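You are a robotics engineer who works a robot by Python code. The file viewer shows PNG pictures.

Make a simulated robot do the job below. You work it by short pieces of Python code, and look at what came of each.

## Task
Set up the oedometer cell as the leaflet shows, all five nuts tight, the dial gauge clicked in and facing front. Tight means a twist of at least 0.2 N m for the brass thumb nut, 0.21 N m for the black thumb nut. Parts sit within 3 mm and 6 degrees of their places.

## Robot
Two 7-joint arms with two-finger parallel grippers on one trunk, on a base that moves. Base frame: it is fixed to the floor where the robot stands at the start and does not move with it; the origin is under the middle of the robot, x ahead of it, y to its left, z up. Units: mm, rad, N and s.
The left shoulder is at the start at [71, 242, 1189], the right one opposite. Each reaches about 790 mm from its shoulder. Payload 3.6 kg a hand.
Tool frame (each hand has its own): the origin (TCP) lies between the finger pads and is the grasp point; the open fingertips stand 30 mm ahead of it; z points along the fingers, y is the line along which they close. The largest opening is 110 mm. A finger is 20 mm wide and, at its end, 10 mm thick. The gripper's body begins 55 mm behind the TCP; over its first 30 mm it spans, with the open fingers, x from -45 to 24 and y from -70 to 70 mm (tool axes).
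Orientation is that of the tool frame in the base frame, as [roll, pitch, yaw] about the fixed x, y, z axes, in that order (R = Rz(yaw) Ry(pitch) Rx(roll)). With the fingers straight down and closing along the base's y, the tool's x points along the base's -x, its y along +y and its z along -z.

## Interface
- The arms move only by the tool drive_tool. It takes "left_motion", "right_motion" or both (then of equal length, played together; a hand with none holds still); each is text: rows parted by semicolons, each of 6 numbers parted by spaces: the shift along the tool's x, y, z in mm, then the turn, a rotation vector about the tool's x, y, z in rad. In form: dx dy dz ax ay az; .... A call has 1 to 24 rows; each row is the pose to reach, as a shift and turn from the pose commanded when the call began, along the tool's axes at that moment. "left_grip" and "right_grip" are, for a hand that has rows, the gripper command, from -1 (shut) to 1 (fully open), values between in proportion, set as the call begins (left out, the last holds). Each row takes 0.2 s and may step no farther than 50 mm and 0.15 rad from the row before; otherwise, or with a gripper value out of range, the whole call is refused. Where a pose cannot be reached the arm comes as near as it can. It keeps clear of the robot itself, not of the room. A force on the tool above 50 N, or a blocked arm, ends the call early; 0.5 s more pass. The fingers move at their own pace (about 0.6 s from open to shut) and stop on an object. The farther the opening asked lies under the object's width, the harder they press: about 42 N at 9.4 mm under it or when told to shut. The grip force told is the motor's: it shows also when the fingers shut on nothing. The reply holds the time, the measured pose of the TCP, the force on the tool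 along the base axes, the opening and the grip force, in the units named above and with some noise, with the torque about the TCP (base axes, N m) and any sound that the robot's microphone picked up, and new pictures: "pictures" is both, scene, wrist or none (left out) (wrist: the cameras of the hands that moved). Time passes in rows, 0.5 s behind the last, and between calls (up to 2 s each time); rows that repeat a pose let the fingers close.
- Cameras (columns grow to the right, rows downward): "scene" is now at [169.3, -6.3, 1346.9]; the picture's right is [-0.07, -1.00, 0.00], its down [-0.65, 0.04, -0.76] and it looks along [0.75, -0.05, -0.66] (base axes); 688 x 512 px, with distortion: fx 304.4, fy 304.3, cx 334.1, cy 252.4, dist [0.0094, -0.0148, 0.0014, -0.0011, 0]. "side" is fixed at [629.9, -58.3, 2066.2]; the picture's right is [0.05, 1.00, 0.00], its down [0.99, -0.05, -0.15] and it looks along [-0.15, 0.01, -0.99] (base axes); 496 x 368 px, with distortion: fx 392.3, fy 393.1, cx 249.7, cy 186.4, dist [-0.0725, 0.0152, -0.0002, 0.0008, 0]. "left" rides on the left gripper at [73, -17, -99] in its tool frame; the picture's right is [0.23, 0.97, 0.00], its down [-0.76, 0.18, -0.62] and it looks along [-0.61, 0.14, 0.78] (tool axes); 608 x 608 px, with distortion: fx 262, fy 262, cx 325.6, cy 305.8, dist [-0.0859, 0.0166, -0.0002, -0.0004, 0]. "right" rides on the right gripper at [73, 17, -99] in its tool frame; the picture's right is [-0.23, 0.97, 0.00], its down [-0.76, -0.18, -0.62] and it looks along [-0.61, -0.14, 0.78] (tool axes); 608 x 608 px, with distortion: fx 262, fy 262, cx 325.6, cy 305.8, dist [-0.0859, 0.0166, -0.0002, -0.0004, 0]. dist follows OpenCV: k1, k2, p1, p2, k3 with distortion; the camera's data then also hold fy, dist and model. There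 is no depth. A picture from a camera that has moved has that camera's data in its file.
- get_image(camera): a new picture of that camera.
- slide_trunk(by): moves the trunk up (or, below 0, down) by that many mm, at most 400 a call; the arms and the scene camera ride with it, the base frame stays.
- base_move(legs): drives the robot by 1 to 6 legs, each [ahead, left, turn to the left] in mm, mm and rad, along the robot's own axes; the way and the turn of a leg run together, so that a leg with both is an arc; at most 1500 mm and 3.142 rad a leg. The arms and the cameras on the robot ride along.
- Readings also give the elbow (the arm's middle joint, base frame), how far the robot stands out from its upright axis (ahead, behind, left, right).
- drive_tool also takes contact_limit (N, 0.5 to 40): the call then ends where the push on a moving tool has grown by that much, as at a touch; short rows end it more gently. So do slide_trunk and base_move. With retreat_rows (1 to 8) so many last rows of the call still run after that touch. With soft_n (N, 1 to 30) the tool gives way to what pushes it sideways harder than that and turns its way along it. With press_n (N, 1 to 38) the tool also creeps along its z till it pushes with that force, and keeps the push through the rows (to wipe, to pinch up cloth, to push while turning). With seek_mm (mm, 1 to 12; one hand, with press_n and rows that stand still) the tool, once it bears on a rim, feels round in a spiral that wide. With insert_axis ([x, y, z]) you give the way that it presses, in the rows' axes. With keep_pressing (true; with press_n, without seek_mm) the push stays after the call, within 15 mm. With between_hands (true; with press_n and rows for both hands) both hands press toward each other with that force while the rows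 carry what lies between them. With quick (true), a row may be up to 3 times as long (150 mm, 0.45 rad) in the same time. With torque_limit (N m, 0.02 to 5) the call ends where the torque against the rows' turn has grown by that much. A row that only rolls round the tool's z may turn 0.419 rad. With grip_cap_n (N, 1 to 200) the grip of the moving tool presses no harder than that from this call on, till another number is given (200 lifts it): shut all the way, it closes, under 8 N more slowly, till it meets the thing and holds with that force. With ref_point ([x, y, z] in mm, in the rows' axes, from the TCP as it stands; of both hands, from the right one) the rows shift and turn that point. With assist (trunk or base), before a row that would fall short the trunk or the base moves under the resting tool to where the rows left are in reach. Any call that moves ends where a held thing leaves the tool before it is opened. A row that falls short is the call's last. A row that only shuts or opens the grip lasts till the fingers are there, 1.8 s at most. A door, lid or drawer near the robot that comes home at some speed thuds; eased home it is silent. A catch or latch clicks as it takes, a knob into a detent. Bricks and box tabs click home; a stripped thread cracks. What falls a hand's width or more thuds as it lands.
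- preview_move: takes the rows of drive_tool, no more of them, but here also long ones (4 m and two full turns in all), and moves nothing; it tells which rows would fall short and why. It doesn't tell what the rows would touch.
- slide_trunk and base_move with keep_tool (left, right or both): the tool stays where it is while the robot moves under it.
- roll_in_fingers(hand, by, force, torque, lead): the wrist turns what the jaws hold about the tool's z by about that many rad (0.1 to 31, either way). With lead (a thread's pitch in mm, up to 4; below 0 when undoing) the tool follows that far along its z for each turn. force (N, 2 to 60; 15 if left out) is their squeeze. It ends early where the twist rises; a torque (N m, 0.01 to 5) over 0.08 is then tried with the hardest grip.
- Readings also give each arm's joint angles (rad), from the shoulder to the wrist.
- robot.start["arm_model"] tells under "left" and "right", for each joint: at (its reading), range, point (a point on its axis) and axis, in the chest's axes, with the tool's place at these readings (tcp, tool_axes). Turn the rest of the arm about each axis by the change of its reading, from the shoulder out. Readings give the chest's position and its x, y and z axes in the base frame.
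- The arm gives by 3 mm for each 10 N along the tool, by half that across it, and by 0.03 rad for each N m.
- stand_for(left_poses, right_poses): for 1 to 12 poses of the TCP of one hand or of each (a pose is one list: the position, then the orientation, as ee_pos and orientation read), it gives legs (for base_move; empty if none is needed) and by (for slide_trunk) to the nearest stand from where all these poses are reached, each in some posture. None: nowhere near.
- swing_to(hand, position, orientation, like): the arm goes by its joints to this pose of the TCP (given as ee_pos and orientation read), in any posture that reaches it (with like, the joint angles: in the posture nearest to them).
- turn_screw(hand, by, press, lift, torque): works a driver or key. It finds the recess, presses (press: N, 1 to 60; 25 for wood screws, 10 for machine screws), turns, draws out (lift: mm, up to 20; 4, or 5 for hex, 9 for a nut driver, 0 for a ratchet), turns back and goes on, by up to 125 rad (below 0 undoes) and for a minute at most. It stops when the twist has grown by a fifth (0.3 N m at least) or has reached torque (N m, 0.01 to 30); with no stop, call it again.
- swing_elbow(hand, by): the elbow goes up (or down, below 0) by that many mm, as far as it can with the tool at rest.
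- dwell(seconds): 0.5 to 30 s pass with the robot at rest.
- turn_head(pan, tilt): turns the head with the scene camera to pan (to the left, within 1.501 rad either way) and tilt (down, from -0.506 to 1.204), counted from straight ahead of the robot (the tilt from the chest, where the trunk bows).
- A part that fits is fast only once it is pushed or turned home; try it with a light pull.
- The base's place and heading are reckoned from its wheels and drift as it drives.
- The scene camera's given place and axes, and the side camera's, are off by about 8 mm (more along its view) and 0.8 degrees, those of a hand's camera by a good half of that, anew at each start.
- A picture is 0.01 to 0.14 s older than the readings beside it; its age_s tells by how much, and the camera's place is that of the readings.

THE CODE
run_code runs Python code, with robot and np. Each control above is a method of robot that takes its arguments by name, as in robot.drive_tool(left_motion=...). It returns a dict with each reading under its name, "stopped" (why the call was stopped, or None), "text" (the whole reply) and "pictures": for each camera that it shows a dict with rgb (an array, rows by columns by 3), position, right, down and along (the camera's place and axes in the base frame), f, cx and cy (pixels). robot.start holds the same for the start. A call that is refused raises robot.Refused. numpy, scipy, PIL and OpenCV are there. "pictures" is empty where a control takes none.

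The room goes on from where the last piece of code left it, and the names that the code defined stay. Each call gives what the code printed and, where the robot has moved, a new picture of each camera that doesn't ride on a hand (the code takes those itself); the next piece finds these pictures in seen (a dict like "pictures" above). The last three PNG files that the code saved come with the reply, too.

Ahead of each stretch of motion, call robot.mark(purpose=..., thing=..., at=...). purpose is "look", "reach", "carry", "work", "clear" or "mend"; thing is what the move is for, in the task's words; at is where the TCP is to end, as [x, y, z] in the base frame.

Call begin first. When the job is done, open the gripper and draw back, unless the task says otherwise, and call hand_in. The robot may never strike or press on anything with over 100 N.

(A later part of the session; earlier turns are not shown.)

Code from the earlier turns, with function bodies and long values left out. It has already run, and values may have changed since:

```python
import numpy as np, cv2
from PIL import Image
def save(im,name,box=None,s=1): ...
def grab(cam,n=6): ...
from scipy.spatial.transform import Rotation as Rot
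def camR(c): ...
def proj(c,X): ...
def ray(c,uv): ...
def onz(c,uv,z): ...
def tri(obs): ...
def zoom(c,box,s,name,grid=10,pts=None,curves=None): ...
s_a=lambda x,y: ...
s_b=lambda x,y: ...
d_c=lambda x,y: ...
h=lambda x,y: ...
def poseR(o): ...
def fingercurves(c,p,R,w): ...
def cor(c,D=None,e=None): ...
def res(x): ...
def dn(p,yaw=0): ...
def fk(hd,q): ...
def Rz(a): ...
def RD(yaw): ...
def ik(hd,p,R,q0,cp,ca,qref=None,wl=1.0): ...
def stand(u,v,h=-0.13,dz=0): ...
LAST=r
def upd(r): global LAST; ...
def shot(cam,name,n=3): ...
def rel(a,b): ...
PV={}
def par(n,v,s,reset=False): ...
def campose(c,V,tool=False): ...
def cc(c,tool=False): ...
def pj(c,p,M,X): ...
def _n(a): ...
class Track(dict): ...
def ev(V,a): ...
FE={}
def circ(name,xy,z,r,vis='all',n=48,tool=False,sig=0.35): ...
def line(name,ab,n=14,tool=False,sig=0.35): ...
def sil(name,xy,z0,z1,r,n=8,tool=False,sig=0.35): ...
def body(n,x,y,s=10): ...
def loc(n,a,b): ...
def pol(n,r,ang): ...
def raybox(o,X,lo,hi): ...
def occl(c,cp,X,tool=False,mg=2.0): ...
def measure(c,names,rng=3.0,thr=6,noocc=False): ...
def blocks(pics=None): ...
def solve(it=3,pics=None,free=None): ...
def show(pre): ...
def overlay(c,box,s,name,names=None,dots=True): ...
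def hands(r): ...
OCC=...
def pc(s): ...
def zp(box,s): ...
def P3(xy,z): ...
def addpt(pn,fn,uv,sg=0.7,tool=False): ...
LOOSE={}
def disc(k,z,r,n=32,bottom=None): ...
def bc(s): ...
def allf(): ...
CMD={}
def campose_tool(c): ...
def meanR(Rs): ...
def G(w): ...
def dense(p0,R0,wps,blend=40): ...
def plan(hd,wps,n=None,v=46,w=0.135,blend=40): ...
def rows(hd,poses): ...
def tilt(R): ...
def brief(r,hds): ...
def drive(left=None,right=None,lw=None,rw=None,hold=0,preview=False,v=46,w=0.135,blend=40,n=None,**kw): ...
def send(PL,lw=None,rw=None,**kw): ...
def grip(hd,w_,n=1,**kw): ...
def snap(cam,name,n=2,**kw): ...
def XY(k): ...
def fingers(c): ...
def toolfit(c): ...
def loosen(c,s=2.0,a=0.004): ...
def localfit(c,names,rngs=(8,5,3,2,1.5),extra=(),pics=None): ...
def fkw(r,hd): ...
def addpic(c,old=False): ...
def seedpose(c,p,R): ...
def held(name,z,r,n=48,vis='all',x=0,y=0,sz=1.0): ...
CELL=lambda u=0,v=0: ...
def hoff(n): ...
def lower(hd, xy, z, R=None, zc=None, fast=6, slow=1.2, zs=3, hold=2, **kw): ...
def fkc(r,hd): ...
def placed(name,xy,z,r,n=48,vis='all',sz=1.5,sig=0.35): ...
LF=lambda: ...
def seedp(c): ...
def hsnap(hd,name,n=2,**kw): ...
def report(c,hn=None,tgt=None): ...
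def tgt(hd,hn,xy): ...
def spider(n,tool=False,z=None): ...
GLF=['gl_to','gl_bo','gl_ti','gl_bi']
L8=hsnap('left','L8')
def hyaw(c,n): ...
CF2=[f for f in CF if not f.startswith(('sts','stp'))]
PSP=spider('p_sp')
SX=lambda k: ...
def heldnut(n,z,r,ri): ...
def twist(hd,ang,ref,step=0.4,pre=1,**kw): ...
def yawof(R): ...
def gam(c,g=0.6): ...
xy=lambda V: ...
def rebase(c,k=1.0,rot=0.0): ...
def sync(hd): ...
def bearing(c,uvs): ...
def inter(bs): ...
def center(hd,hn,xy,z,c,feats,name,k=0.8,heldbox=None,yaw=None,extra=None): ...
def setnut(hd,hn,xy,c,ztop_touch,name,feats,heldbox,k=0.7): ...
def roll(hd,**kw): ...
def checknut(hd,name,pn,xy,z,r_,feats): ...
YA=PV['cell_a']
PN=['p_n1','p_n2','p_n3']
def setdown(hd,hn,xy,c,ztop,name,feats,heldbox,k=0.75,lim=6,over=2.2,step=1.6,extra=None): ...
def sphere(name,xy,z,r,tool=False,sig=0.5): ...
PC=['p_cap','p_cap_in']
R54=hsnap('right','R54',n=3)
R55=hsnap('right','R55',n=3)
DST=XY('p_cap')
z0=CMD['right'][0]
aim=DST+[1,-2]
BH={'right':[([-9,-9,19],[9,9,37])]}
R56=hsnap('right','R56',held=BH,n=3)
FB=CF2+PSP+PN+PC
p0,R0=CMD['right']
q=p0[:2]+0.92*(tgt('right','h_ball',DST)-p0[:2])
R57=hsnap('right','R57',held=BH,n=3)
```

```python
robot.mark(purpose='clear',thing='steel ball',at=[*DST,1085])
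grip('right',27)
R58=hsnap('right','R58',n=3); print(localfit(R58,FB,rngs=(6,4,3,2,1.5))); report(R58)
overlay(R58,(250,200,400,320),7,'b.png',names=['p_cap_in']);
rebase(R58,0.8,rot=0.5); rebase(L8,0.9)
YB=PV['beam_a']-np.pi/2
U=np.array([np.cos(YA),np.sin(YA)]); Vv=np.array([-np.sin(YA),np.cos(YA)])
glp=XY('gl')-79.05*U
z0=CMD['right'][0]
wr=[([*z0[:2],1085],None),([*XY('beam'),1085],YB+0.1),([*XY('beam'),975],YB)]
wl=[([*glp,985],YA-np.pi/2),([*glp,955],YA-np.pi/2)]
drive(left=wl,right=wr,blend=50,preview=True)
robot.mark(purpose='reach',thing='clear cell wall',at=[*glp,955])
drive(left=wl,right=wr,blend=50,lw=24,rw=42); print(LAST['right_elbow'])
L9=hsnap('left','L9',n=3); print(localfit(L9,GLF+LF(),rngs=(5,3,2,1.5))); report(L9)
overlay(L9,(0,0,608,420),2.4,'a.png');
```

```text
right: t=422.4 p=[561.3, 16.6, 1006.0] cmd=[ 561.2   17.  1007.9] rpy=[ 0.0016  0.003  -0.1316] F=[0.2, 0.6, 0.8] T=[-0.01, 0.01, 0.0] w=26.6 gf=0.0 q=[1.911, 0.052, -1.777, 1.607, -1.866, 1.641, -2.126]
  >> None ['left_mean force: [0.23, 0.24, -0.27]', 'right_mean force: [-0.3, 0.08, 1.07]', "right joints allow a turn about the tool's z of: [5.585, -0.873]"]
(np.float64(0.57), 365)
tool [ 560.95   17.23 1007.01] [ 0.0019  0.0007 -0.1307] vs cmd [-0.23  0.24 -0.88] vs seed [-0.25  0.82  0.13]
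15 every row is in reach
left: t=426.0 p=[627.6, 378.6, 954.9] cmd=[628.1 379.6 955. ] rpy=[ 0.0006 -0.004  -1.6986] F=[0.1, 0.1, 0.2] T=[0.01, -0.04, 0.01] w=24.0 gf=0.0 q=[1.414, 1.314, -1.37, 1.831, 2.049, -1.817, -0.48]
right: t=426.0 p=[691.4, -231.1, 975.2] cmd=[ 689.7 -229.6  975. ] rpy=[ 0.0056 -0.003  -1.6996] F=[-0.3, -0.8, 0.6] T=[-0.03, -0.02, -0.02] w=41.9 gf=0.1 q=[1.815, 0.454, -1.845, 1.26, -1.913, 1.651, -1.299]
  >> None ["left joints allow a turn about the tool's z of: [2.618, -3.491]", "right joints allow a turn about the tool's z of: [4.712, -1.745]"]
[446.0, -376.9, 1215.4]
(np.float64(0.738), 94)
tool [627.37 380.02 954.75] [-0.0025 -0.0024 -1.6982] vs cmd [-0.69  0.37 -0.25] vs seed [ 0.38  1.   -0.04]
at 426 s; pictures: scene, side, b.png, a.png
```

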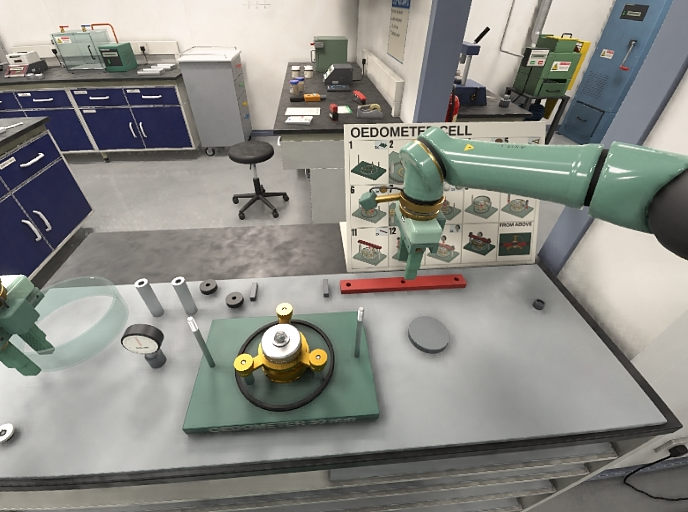

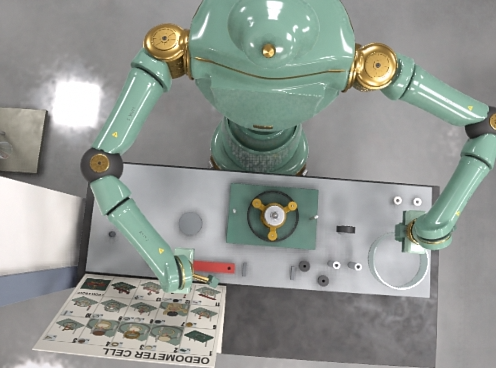

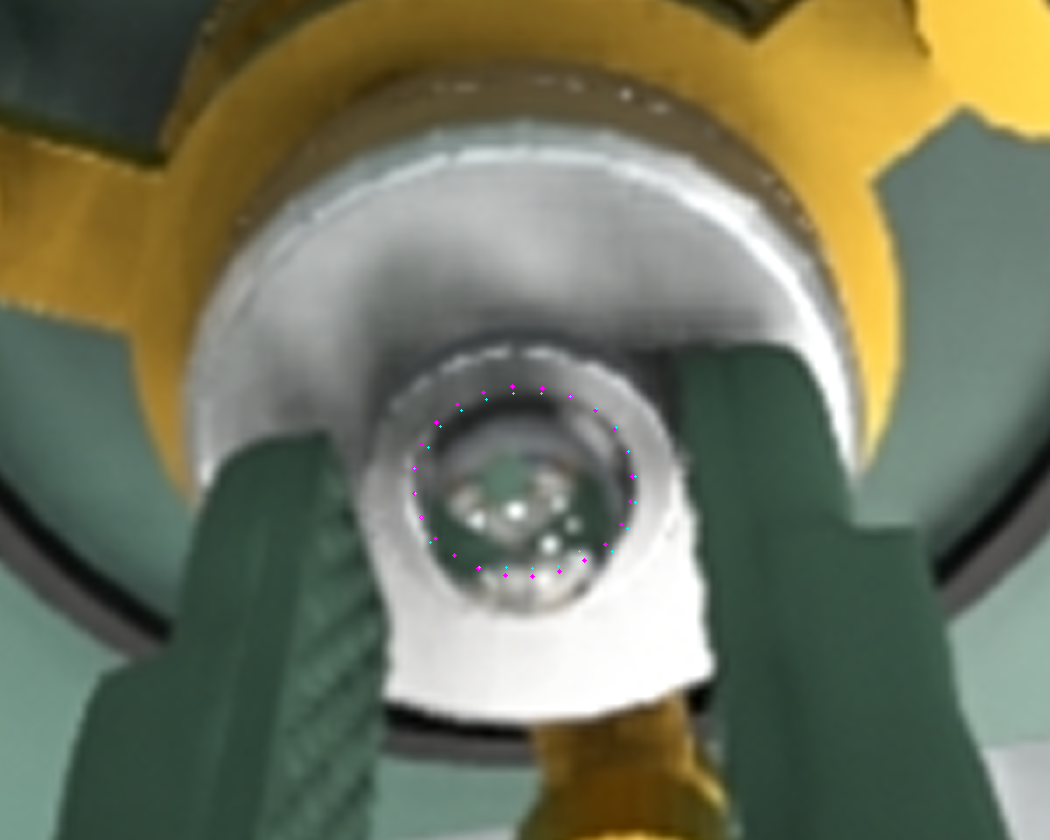

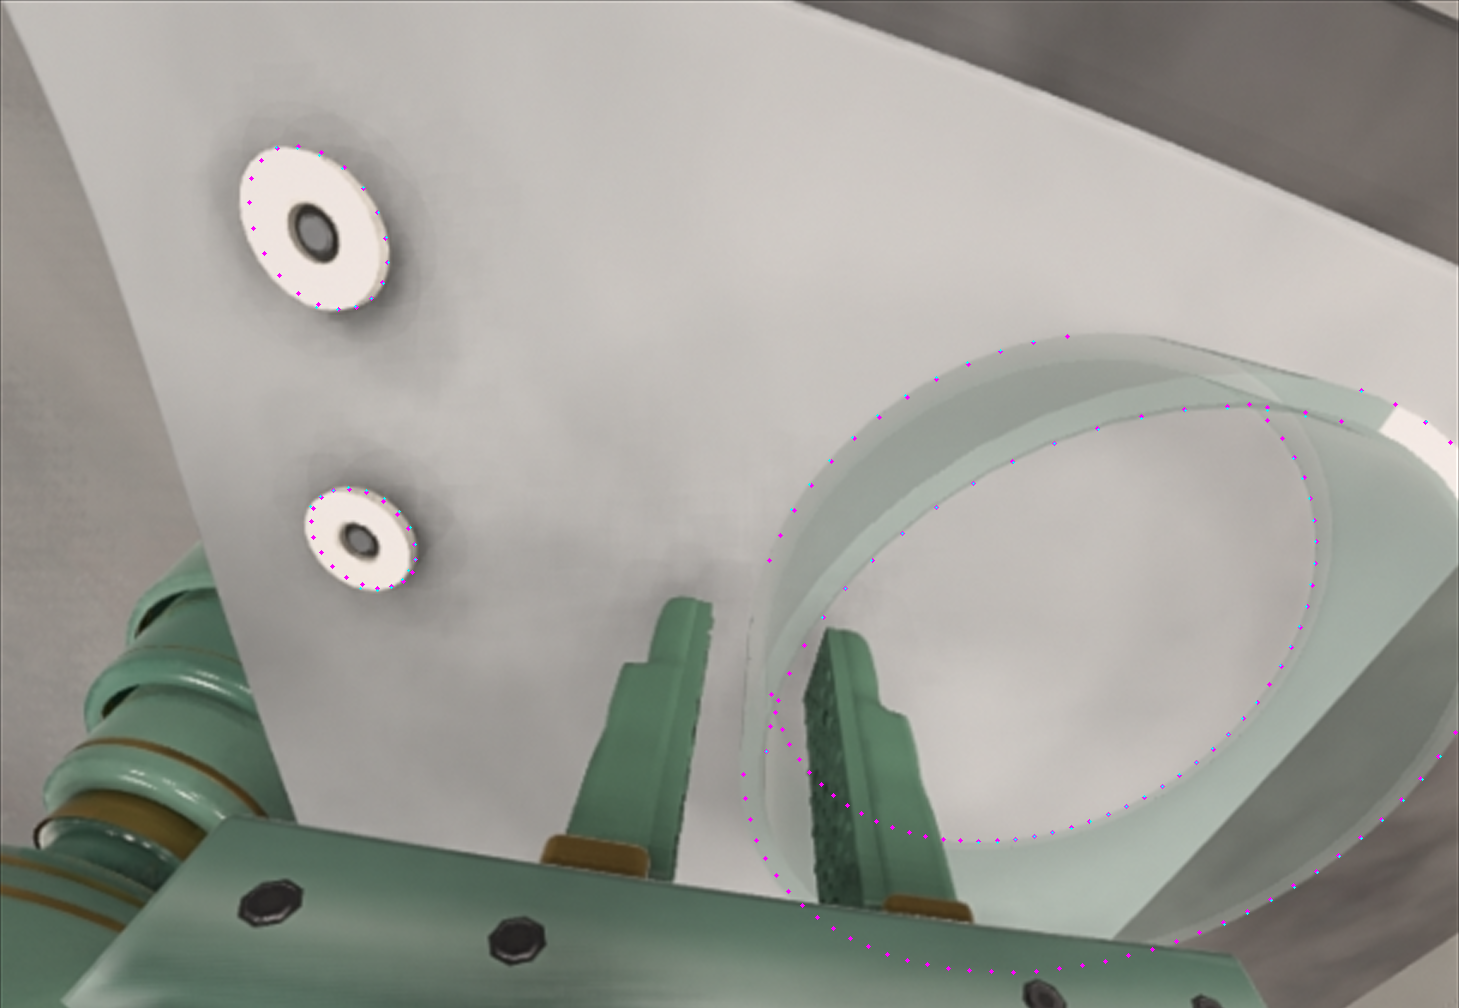

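```python
grip('left',0,n=2)
rebase(L9,0.7)
def heldglass(n):
    par(n+'_x',0,3,True);par(n+'_y',79,2,True);par(n+'_z',8.7,0.7,True);par(n+'_rx',0,0.03,True);par(n+'_ry',0,0.02,True)
    names=[]
    for nm,dz,rr,sel in (('to',0,'gl_r',lambda s:s<-0.0),('ti',0,'gl_ri',lambda s:s>0),('bo',1,'gl_r',lambda s:s>0.12),('bi',1,'gl_ri',lambda s:s<-0.12)):
        def f(V,t,cp=None,dz=dz,rr=rr):
            Q=np.c_[V[rr]*np.cos(t),V[rr]*np.sin(t),np.full(len(t),dz*(V['gl_z']-V['mat']))]
            return Q@cv2.Rodrigues(np.array([V[n+'_rx'],V[n+'_ry'],0]))[0].T+[V[n+'_x'],V[n+'_y'],V[n+'_z']]
        def ts(V,cp,f=f,sel=sel):
            t=np.arange(90)*2*np.pi/90; X=f(V,t); d=cp[:2]-X[:,:2]; s=(d[:,0]*np.cos(t)+d[:,1]*np.sin(t))/np.abs(cp[2]-X[:,2]); return t[sel(s)]
        FE[n+nm]=dict(f=f,ts=ts,tool=True,sig=0.6); names.append(n+nm)
    return names
HG=heldglass('h_gl')
def glassbottom(c,n='h_gl'):
    p,R=toolfit(c); Rg=R@cv2.Rodrigues(np.array([PV[n+'_rx'],PV[n+'_ry'],0]))[0]
    return p+R@hoff(n)+Rg@[0,0,PV['gl_z']-PV['mat']],Rg[:,2]
YG=YA-np.pi/2
dst=CELL(-79,0)
robot.mark(purpose='carry',thing='clear cell wall',at=[*dst,975])
z0=CMD['left'][0]
wl=[([*z0[:2],1112],YG),([*dst,1112],YG),([*dst,1046],YG)]
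drive(left=wl,blend=45,v=40,preview=True)
print([p.round(0).tolist() for p,_ in plan('left',wl,v=40,blend=45)])
```

```text
left: t=426.7 p=[628.0, 378.7, 954.8] cmd=[628.1 379.6 955. ] rpy=[ 0.0016 -0.004  -1.6986] F=[-0.4, 0.4, 0.6] T=[-0.01, -0.05, 0.03] w=5.1 gf=41.7 q=[1.414, 1.314, -1.37, 1.831, 2.047, -1.815, -0.482]
  >> None ['left_mean force: [-0.37, 0.14, 0.7]', 'right_mean force: [-0.34, -0.18, 0.08]', "left joints allow a turn about the tool's z of: [2.618, -3.491]"]
16 every row is in reach
[[628.0, 380.0, 967.0], [628.0, 380.0, 1001.0], [628.0, 380.0, 1041.0], [627.0, 379.0, 1081.0], [617.0, 356.0, 1109.0], [602.0, 319.0, 1112.0], [587.0, 282.0, 1112.0], [572.0, 245.0, 1112.0], [556.0, 208.0, 1112.0], [541.0, 171.0, 1112.0], [526.0, 134.0, 1112.0], [511.0, 97.0, 1112.0], [495.0, 60.0, 1112.0], [483.0, 30.0, 1092.0], [481.0, 26.0, 1058.0], [481.0, 26.0, 1046.0]]
at 427 s; pictures: scene, side
```

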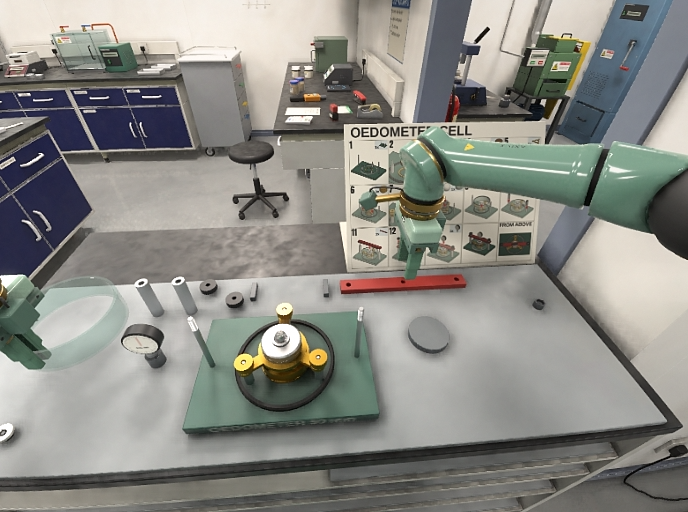

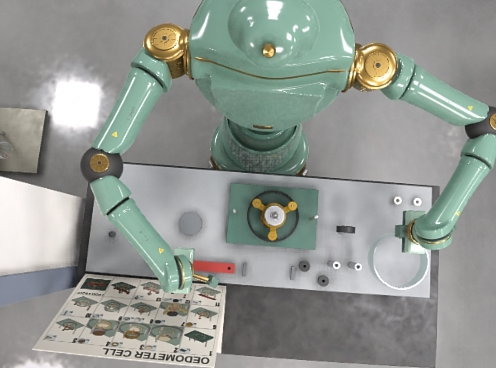

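```python
import inspect
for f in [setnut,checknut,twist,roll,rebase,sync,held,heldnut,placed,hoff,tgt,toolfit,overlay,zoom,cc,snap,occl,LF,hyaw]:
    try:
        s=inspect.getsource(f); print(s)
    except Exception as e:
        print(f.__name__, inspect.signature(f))
print(CF2,PSP,PN,PC,GLF,HG,LOOSE,LF()); print(list(OCC.keys()) if isinstance(OCC,dict) else OCC)
```

```text
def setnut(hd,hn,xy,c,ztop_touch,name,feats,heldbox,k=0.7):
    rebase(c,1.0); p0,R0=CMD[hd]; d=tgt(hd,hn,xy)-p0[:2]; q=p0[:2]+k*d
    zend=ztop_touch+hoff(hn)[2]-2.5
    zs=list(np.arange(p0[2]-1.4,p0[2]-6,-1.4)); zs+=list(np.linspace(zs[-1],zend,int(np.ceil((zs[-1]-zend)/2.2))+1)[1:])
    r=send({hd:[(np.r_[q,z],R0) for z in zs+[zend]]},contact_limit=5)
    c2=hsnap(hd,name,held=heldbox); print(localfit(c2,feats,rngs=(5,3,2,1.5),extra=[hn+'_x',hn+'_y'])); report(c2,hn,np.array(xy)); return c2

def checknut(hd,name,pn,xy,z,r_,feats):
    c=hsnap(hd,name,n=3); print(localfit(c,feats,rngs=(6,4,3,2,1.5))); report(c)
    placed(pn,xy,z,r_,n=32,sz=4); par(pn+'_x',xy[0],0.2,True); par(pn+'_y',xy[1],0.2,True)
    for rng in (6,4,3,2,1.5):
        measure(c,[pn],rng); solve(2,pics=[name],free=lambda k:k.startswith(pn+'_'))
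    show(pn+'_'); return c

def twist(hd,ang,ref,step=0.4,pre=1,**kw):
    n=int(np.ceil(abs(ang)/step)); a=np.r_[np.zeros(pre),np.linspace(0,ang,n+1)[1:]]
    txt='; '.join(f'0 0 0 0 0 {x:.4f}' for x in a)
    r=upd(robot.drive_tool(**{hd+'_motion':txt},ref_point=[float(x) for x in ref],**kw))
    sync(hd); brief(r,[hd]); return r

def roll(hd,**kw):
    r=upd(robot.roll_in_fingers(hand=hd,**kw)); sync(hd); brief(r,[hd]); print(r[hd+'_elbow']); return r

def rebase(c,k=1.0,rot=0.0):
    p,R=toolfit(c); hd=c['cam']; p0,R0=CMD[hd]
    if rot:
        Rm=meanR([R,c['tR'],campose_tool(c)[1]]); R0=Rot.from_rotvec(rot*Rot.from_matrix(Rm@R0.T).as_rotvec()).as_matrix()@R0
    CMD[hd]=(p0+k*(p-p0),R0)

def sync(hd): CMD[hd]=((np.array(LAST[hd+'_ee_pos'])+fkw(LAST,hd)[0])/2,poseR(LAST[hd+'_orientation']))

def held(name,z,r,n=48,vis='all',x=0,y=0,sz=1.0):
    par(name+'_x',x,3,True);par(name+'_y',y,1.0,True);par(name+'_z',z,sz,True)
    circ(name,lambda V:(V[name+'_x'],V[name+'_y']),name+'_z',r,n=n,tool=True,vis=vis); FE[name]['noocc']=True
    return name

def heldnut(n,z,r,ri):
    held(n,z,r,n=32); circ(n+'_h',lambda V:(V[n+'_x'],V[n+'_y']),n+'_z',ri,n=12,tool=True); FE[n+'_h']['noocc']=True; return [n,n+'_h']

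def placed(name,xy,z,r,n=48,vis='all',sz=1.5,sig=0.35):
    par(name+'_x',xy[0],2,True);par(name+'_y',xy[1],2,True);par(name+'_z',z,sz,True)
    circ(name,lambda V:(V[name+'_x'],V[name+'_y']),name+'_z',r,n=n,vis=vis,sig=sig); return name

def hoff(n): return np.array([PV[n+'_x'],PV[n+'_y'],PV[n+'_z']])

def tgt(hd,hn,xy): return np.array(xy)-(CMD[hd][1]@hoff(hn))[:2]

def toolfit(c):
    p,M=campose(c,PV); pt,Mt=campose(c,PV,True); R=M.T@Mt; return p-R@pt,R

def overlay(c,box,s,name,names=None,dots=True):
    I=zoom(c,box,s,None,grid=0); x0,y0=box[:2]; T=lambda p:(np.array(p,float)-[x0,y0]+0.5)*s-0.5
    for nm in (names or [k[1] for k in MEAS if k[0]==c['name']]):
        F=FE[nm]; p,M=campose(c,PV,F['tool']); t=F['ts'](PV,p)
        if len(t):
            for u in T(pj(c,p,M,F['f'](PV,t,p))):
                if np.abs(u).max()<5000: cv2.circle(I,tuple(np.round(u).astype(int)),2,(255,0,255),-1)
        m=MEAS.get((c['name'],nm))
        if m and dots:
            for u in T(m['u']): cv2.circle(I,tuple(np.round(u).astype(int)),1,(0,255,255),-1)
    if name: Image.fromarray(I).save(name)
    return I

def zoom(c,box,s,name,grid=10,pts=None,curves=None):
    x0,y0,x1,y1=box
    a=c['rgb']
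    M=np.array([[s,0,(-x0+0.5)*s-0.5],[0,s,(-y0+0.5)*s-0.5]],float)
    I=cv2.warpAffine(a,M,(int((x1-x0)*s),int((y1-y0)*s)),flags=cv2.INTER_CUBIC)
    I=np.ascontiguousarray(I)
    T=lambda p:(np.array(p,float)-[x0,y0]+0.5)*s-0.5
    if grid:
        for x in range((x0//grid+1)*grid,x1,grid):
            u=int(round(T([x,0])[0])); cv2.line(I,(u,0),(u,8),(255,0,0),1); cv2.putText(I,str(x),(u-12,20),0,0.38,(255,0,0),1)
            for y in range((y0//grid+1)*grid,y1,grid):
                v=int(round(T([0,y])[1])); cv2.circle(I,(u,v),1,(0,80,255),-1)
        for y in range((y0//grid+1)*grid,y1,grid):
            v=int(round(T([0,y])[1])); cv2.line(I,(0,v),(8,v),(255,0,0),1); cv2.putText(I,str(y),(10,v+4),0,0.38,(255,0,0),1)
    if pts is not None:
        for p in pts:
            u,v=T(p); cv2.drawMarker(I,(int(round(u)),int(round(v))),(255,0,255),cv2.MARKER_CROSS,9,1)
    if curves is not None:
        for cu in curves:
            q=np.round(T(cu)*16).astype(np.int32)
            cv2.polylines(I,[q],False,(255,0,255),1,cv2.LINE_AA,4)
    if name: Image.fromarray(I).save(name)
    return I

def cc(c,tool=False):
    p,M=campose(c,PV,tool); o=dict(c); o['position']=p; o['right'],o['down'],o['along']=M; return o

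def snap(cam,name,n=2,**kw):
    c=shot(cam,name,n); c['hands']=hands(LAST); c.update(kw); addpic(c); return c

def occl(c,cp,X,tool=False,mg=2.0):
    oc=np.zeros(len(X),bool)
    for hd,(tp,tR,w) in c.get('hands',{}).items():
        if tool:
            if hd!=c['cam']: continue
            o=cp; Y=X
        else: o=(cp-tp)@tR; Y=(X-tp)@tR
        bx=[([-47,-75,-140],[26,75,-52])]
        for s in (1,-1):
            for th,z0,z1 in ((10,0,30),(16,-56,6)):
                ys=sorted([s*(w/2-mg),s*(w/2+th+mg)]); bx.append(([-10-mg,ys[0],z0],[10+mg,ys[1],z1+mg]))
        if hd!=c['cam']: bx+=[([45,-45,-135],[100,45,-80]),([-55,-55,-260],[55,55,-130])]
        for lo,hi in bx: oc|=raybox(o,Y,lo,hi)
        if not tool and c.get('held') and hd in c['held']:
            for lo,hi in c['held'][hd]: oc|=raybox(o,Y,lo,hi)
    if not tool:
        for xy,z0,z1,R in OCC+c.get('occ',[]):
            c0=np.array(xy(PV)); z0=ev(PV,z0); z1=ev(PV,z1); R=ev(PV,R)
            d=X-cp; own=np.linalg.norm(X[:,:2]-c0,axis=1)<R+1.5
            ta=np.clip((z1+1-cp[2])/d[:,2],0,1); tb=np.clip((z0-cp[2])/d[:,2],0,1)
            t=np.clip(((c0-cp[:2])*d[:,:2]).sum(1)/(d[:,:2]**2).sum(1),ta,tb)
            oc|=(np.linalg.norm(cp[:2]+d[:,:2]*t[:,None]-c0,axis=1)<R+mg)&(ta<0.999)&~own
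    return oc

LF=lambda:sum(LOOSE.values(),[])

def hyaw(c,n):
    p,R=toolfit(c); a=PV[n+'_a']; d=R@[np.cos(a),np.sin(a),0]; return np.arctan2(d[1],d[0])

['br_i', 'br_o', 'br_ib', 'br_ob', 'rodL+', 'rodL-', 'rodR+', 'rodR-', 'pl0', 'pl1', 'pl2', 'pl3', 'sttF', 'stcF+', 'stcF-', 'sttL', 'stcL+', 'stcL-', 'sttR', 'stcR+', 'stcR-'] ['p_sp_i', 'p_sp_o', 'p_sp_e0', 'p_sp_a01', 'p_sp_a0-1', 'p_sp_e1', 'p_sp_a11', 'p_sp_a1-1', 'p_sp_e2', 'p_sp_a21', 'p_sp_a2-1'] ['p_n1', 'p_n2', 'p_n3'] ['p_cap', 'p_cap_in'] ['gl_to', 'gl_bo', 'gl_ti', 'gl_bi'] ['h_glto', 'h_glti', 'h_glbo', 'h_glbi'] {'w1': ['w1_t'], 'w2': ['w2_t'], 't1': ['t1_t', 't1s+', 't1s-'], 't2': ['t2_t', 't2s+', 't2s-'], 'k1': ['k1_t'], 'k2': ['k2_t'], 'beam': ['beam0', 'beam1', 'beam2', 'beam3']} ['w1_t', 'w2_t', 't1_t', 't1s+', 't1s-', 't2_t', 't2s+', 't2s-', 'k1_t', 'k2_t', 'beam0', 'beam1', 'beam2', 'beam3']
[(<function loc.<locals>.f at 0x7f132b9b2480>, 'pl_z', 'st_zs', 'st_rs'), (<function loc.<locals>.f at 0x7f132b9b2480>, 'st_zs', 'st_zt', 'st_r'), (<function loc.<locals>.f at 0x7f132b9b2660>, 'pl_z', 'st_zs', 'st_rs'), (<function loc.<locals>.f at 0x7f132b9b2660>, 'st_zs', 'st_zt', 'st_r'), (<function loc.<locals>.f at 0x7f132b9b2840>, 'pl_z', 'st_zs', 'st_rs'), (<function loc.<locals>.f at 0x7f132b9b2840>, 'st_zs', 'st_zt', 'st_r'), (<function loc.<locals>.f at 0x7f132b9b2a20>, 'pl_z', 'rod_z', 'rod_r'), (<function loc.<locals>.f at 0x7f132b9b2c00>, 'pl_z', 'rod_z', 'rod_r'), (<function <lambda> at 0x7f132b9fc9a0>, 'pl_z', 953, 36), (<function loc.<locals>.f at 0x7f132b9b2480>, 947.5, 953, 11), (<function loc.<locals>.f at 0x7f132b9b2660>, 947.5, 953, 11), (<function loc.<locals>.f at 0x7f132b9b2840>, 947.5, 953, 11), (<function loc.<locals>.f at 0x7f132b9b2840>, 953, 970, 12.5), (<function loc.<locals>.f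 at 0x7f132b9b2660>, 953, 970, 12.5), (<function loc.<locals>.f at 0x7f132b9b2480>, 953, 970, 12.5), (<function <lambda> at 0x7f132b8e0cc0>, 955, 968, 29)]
at 427 s; pictures: none, as the robot has not moved
```

```python
cS=snap('scene','Sa',3); cD=snap('side','Da',3); cR=hsnap('right','R59',3)
Image.fromarray(cS['rgb']).resize((1376,1024),Image.BICUBIC).save('a.png')
Image.fromarray(cR['rgb']).resize((1216,1216),Image.BICUBIC).save('b.png')
zoom(cD,(60,80,440,290),3.5,'c.png',grid=0);
```

```text
at 427 s; pictures: a.png, b.png, c.png
```

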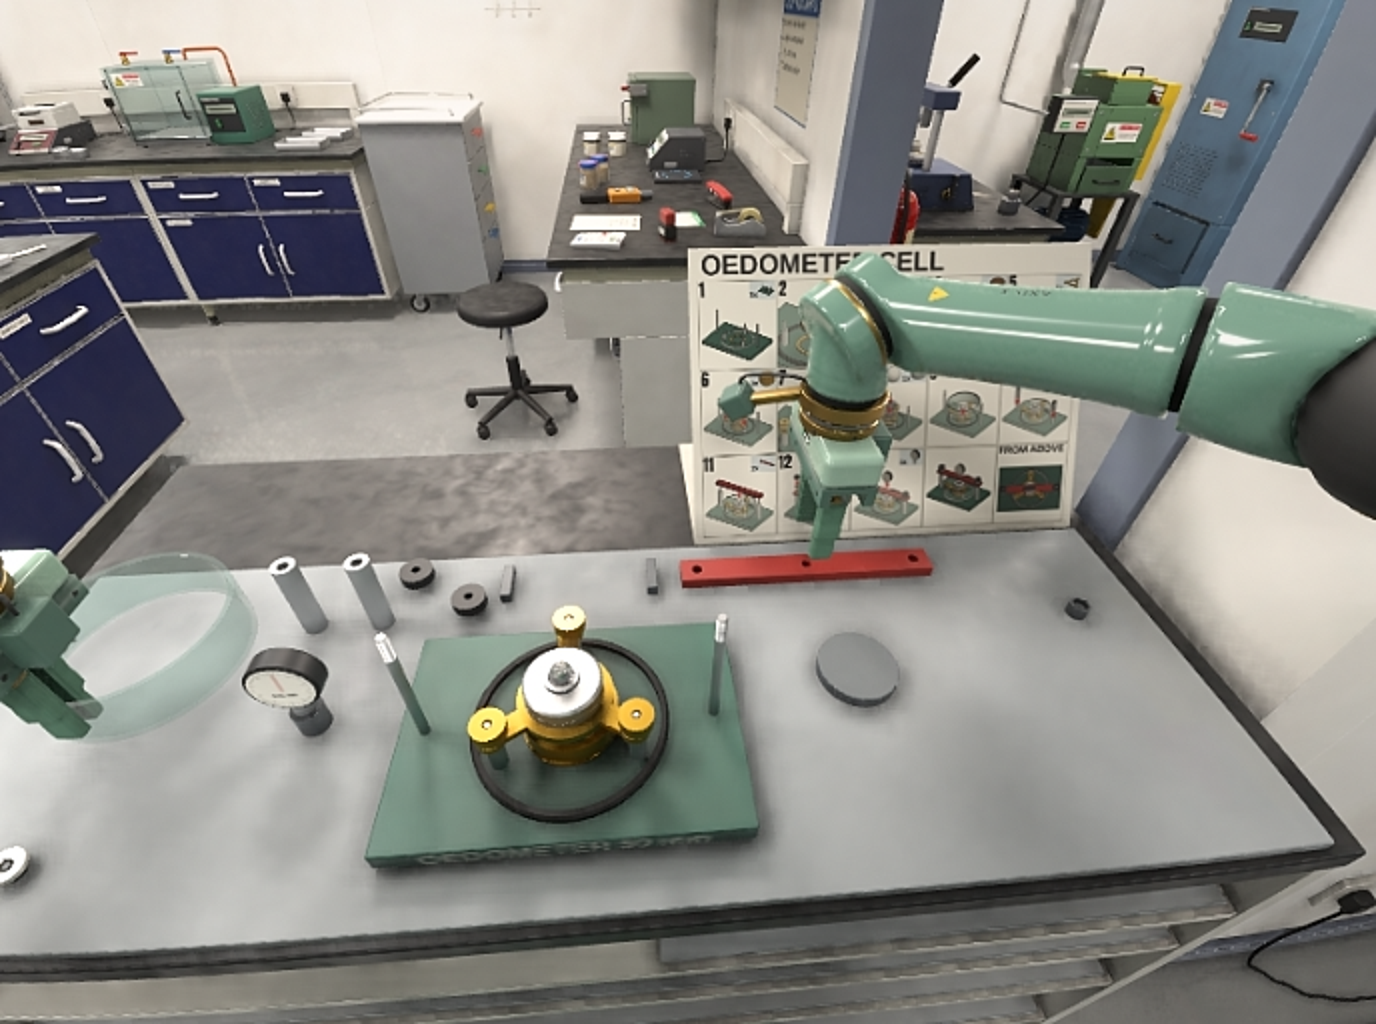

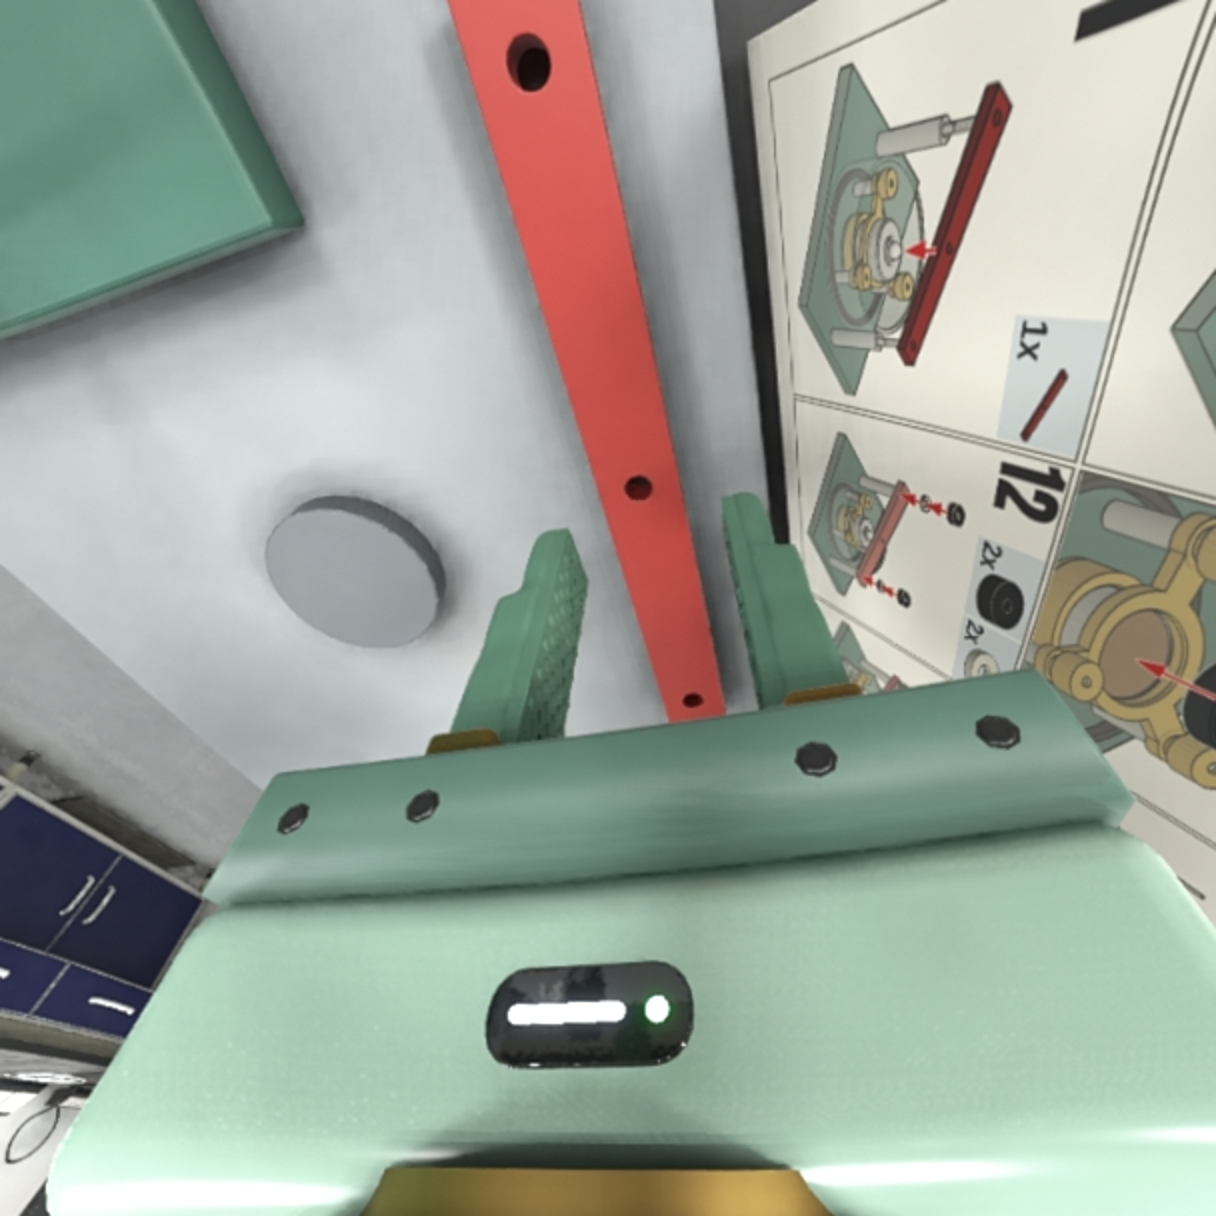

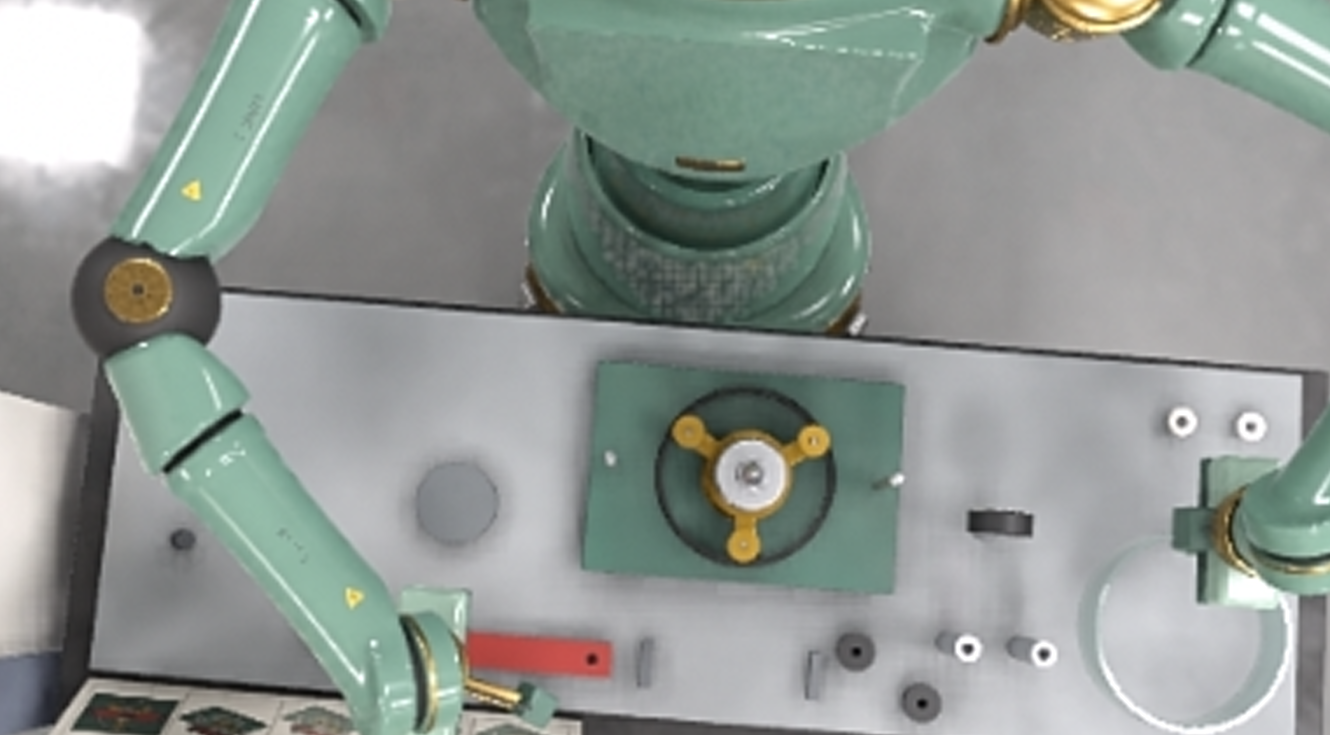

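```python
robot.mark(purpose='carry',thing='clear cell wall',at=[float(dst[0]),float(dst[1]),975.])
r=drive(left=wl,blend=45,v=40)
c=hsnap('left','L10',3)
print(localfit(c,CF2+PSP+PN+PC+HG,extra=['h_gl'])); report(c); show('h_gl'); b,ax=glassbottom(c); print(b,ax,b[:2]-CELL())
overlay(c,(0,0,608,420),2.2,'a.png');
```

```text
left: t=430.4 p=[478.4, 24.4, 1048.1] cmd=[ 481.1   25.5 1046. ] rpy=[-0.0026 -0.004  -1.6996] F=[-0.3, -0.4, -1.2] T=[-0.01, 0.06, 0.01] w=5.1 gf=41.9 q=[1.829, 0.405, -1.531, 2.162, 2.335, -1.923, 0.817]
  >> None ["left joints allow a turn about the tool's z of: [4.363, -3.316]"]
(np.float64(0.597), 425)
tool [ 478.99   26.01 1047.68] [-0.0034 -0.0042 -1.7006] vs cmd [-2.13  0.48  1.68] vs seed [ 0.19  1.13 -0.29]
h_gl_x=-0.97(0.087)  h_gl_y=78.66(0.12)  h_gl_z=7.58(0.19)  h_gl_rx=0.0083(0.0016)  h_gl_ry=0.0045(0.0019)
[556.2526124   14.91882249 990.42097337] [-0.01157478  0.00178665 -0.99993141] [-3.21012778 -0.43547193]
at 430 s; pictures: scene, side, a.png
```

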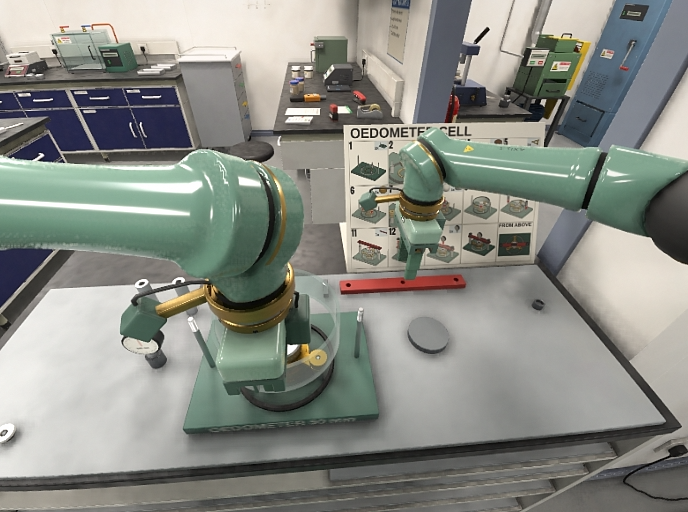

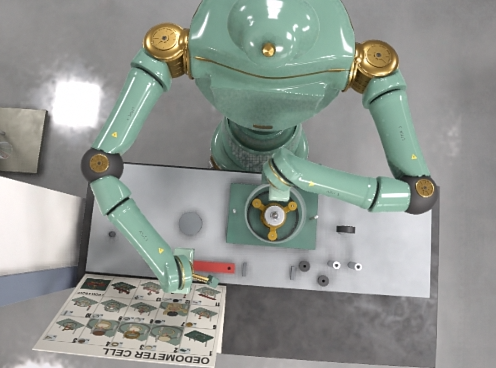

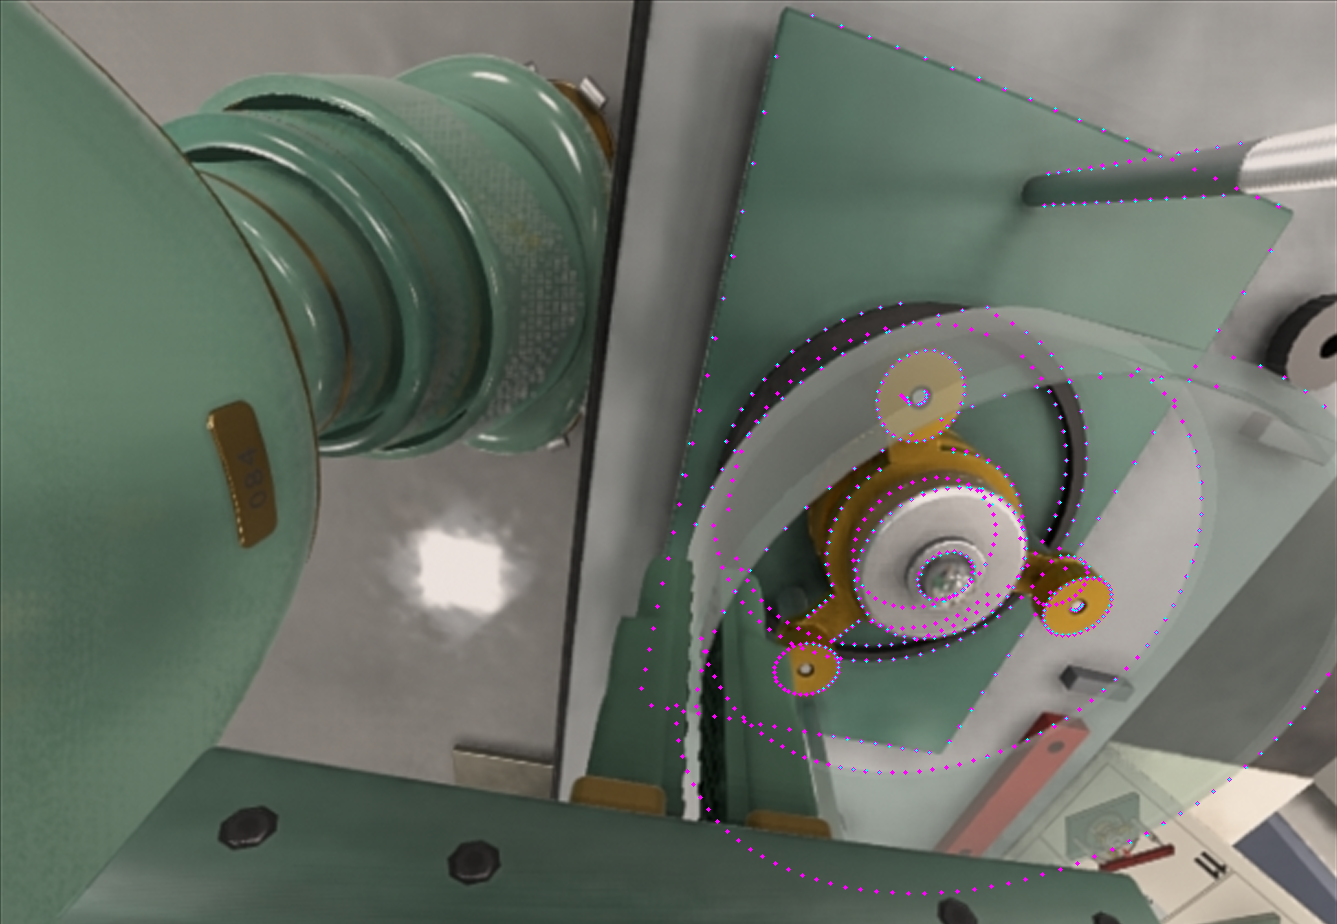

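```python
def glass_target(c,zb,k=1.0,level=True):
    p,R=toolfit(c); b,ax=glassbottom(c)
    w_=np.cross(ax,[0,0,-1.]); dR=Rot.from_rotvec(w_*(1 if level else 0)).as_matrix()
    b2=p+dR@(b-p); d=np.r_[CELL(),zb]-b2; d[:2]*=k
    return p+d,dR@CMD['left'][1]
rebase(c,1.0)
pt,Rt=glass_target(c,927,k=0.9); print(pt,tilt(Rt))
p0=CMD['left'][0]
r=drive(left=[([*pt[:2],p0[2]-12],Rt),([*pt[:2],pt[2]],Rt)],v=12,blend=4,contact_limit=8)
c=hsnap('left','L11',3)
print(localfit(c,CF2+PSP+PN+PC+HG,extra=['h_gl'])); report(c); show('h_gl'); b,ax=glassbottom(c); print(b,ax,b[:2]-CELL())
overlay(c,(200,60,608,420),3,'a.png');
```

```text
[481.2838154   26.49037797 983.33688296] [ 0.0117 -0.0003 -1.7   ]
left: t=433.4 p=[481.5, 25.8, 983.6] cmd=[481.3  26.5 983.3] rpy=[ 0.0136 -0.005  -1.6996] F=[0.2, 0.4, -1.5] T=[0.01, 0.15, -0.03] w=5.1 gf=41.6 q=[1.672, 0.408, -1.607, 2.173, 2.1, -1.876, 0.803]
  >> None ["left joints allow a turn about the tool's z of: [4.363, -3.491]"]
(np.float64(0.67), 345)
tool [481.83  26.43 983.26] [ 0.0126 -0.0063 -1.7011] vs cmd [ 0.55 -0.06 -0.08] vs seed [ 0.64  0.91 -0.51]
h_gl_x=-1.15(0.1)  h_gl_y=78.63(0.12)  h_gl_z=7.69(0.18)  h_gl_rx=0.0057(0.0018)  h_gl_ry=0.0063(0.0018)
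[560.07206869  14.97681478 927.15062039] [ 0.00687424 -0.00089626 -0.99997597] [ 0.60932851 -0.37747964]
at 433 s; pictures: scene, side, a.png
```

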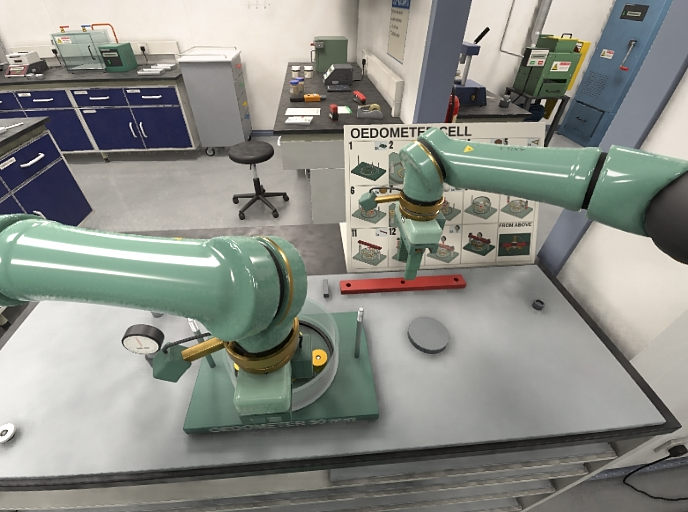

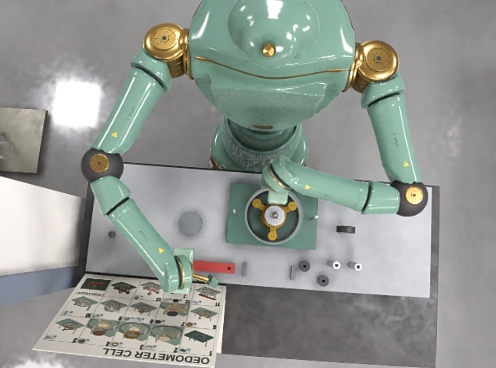

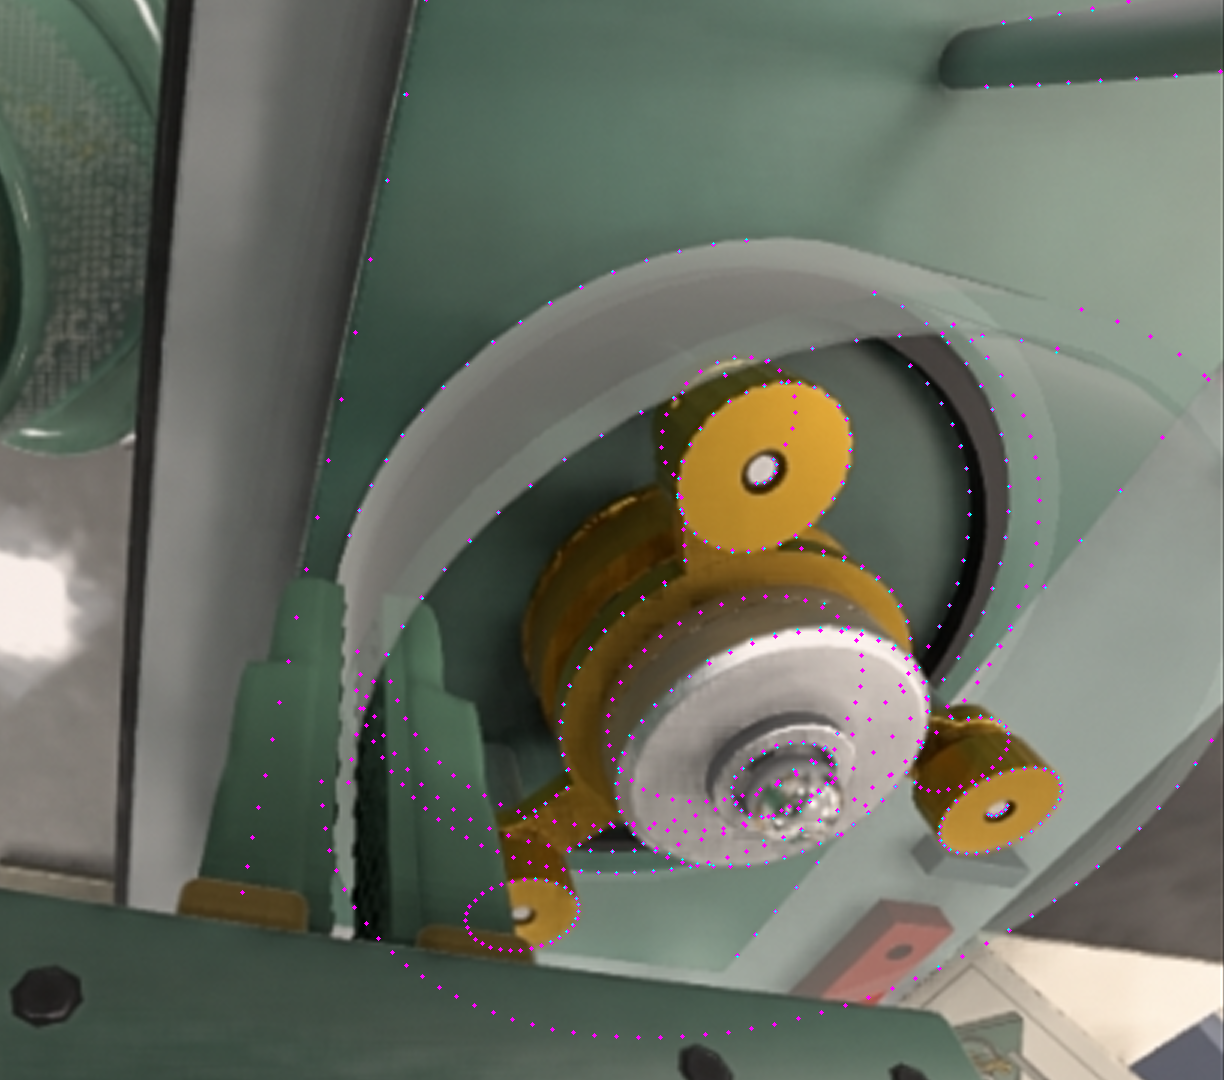

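```python
p0,R0=CMD['left']
r=lower('left',p0[:2]+np.array([-0.3,0.2]),970.8,fast=1.6,slow=1.3,contact_limit=8)
c=hsnap('left','L12',3)
print(localfit(c,CF2+PSP+PN+PC+HG,extra=['h_gl'])); report(c); show('h_gl'); b,ax=glassbottom(c); print(b,ax,b[:2]-CELL())
overlay(c,(200,60,608,420),3,'a.png');
```

```text
left: t=436.0 p=[482.9, 25.2, 974.4] cmd=[481.   26.7 974.4] rpy=[ 0.0116 -0.005  -1.6996] F=[-0.6, -0.2, -0.6] T=[0.04, 0.15, 0.05] w=5.1 gf=41.8 q=[1.651, 0.408, -1.618, 2.168, 2.068, -1.868, 0.792]
  >> stopped in row 10 (left hand): the force on the tool changed by as much as was asked; the commanded pose now lies on the row's line, as far along as the tool got ["left joints allow a turn about the tool's z of: [4.363, -3.316]", "stopped in row 10 (left hand): the force on the tool changed by as much as was asked; the commanded pose now lies on the row's line, as far along as the tool got"]
(np.float64(0.695), 353)
tool [482.58  26.43 974.16] [ 0.0115 -0.0062 -1.7015] vs cmd [ 1.6  -0.26 -0.22] vs seed [ 0.14  1.05 -0.95]
h_gl_x=-1.20(0.1)  h_gl_y=78.45(0.12)  h_gl_z=7.22(0.19)  h_gl_rx=0.0100(0.0017)  h_gl_ry=-0.0045(0.0016)
[560.2797789   14.42623248 918.44162108] [ 0.00015199 -0.01077673 -0.99994192] [ 0.81703872 -0.92806195]
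at 436 s; pictures: scene, side, a.png
```

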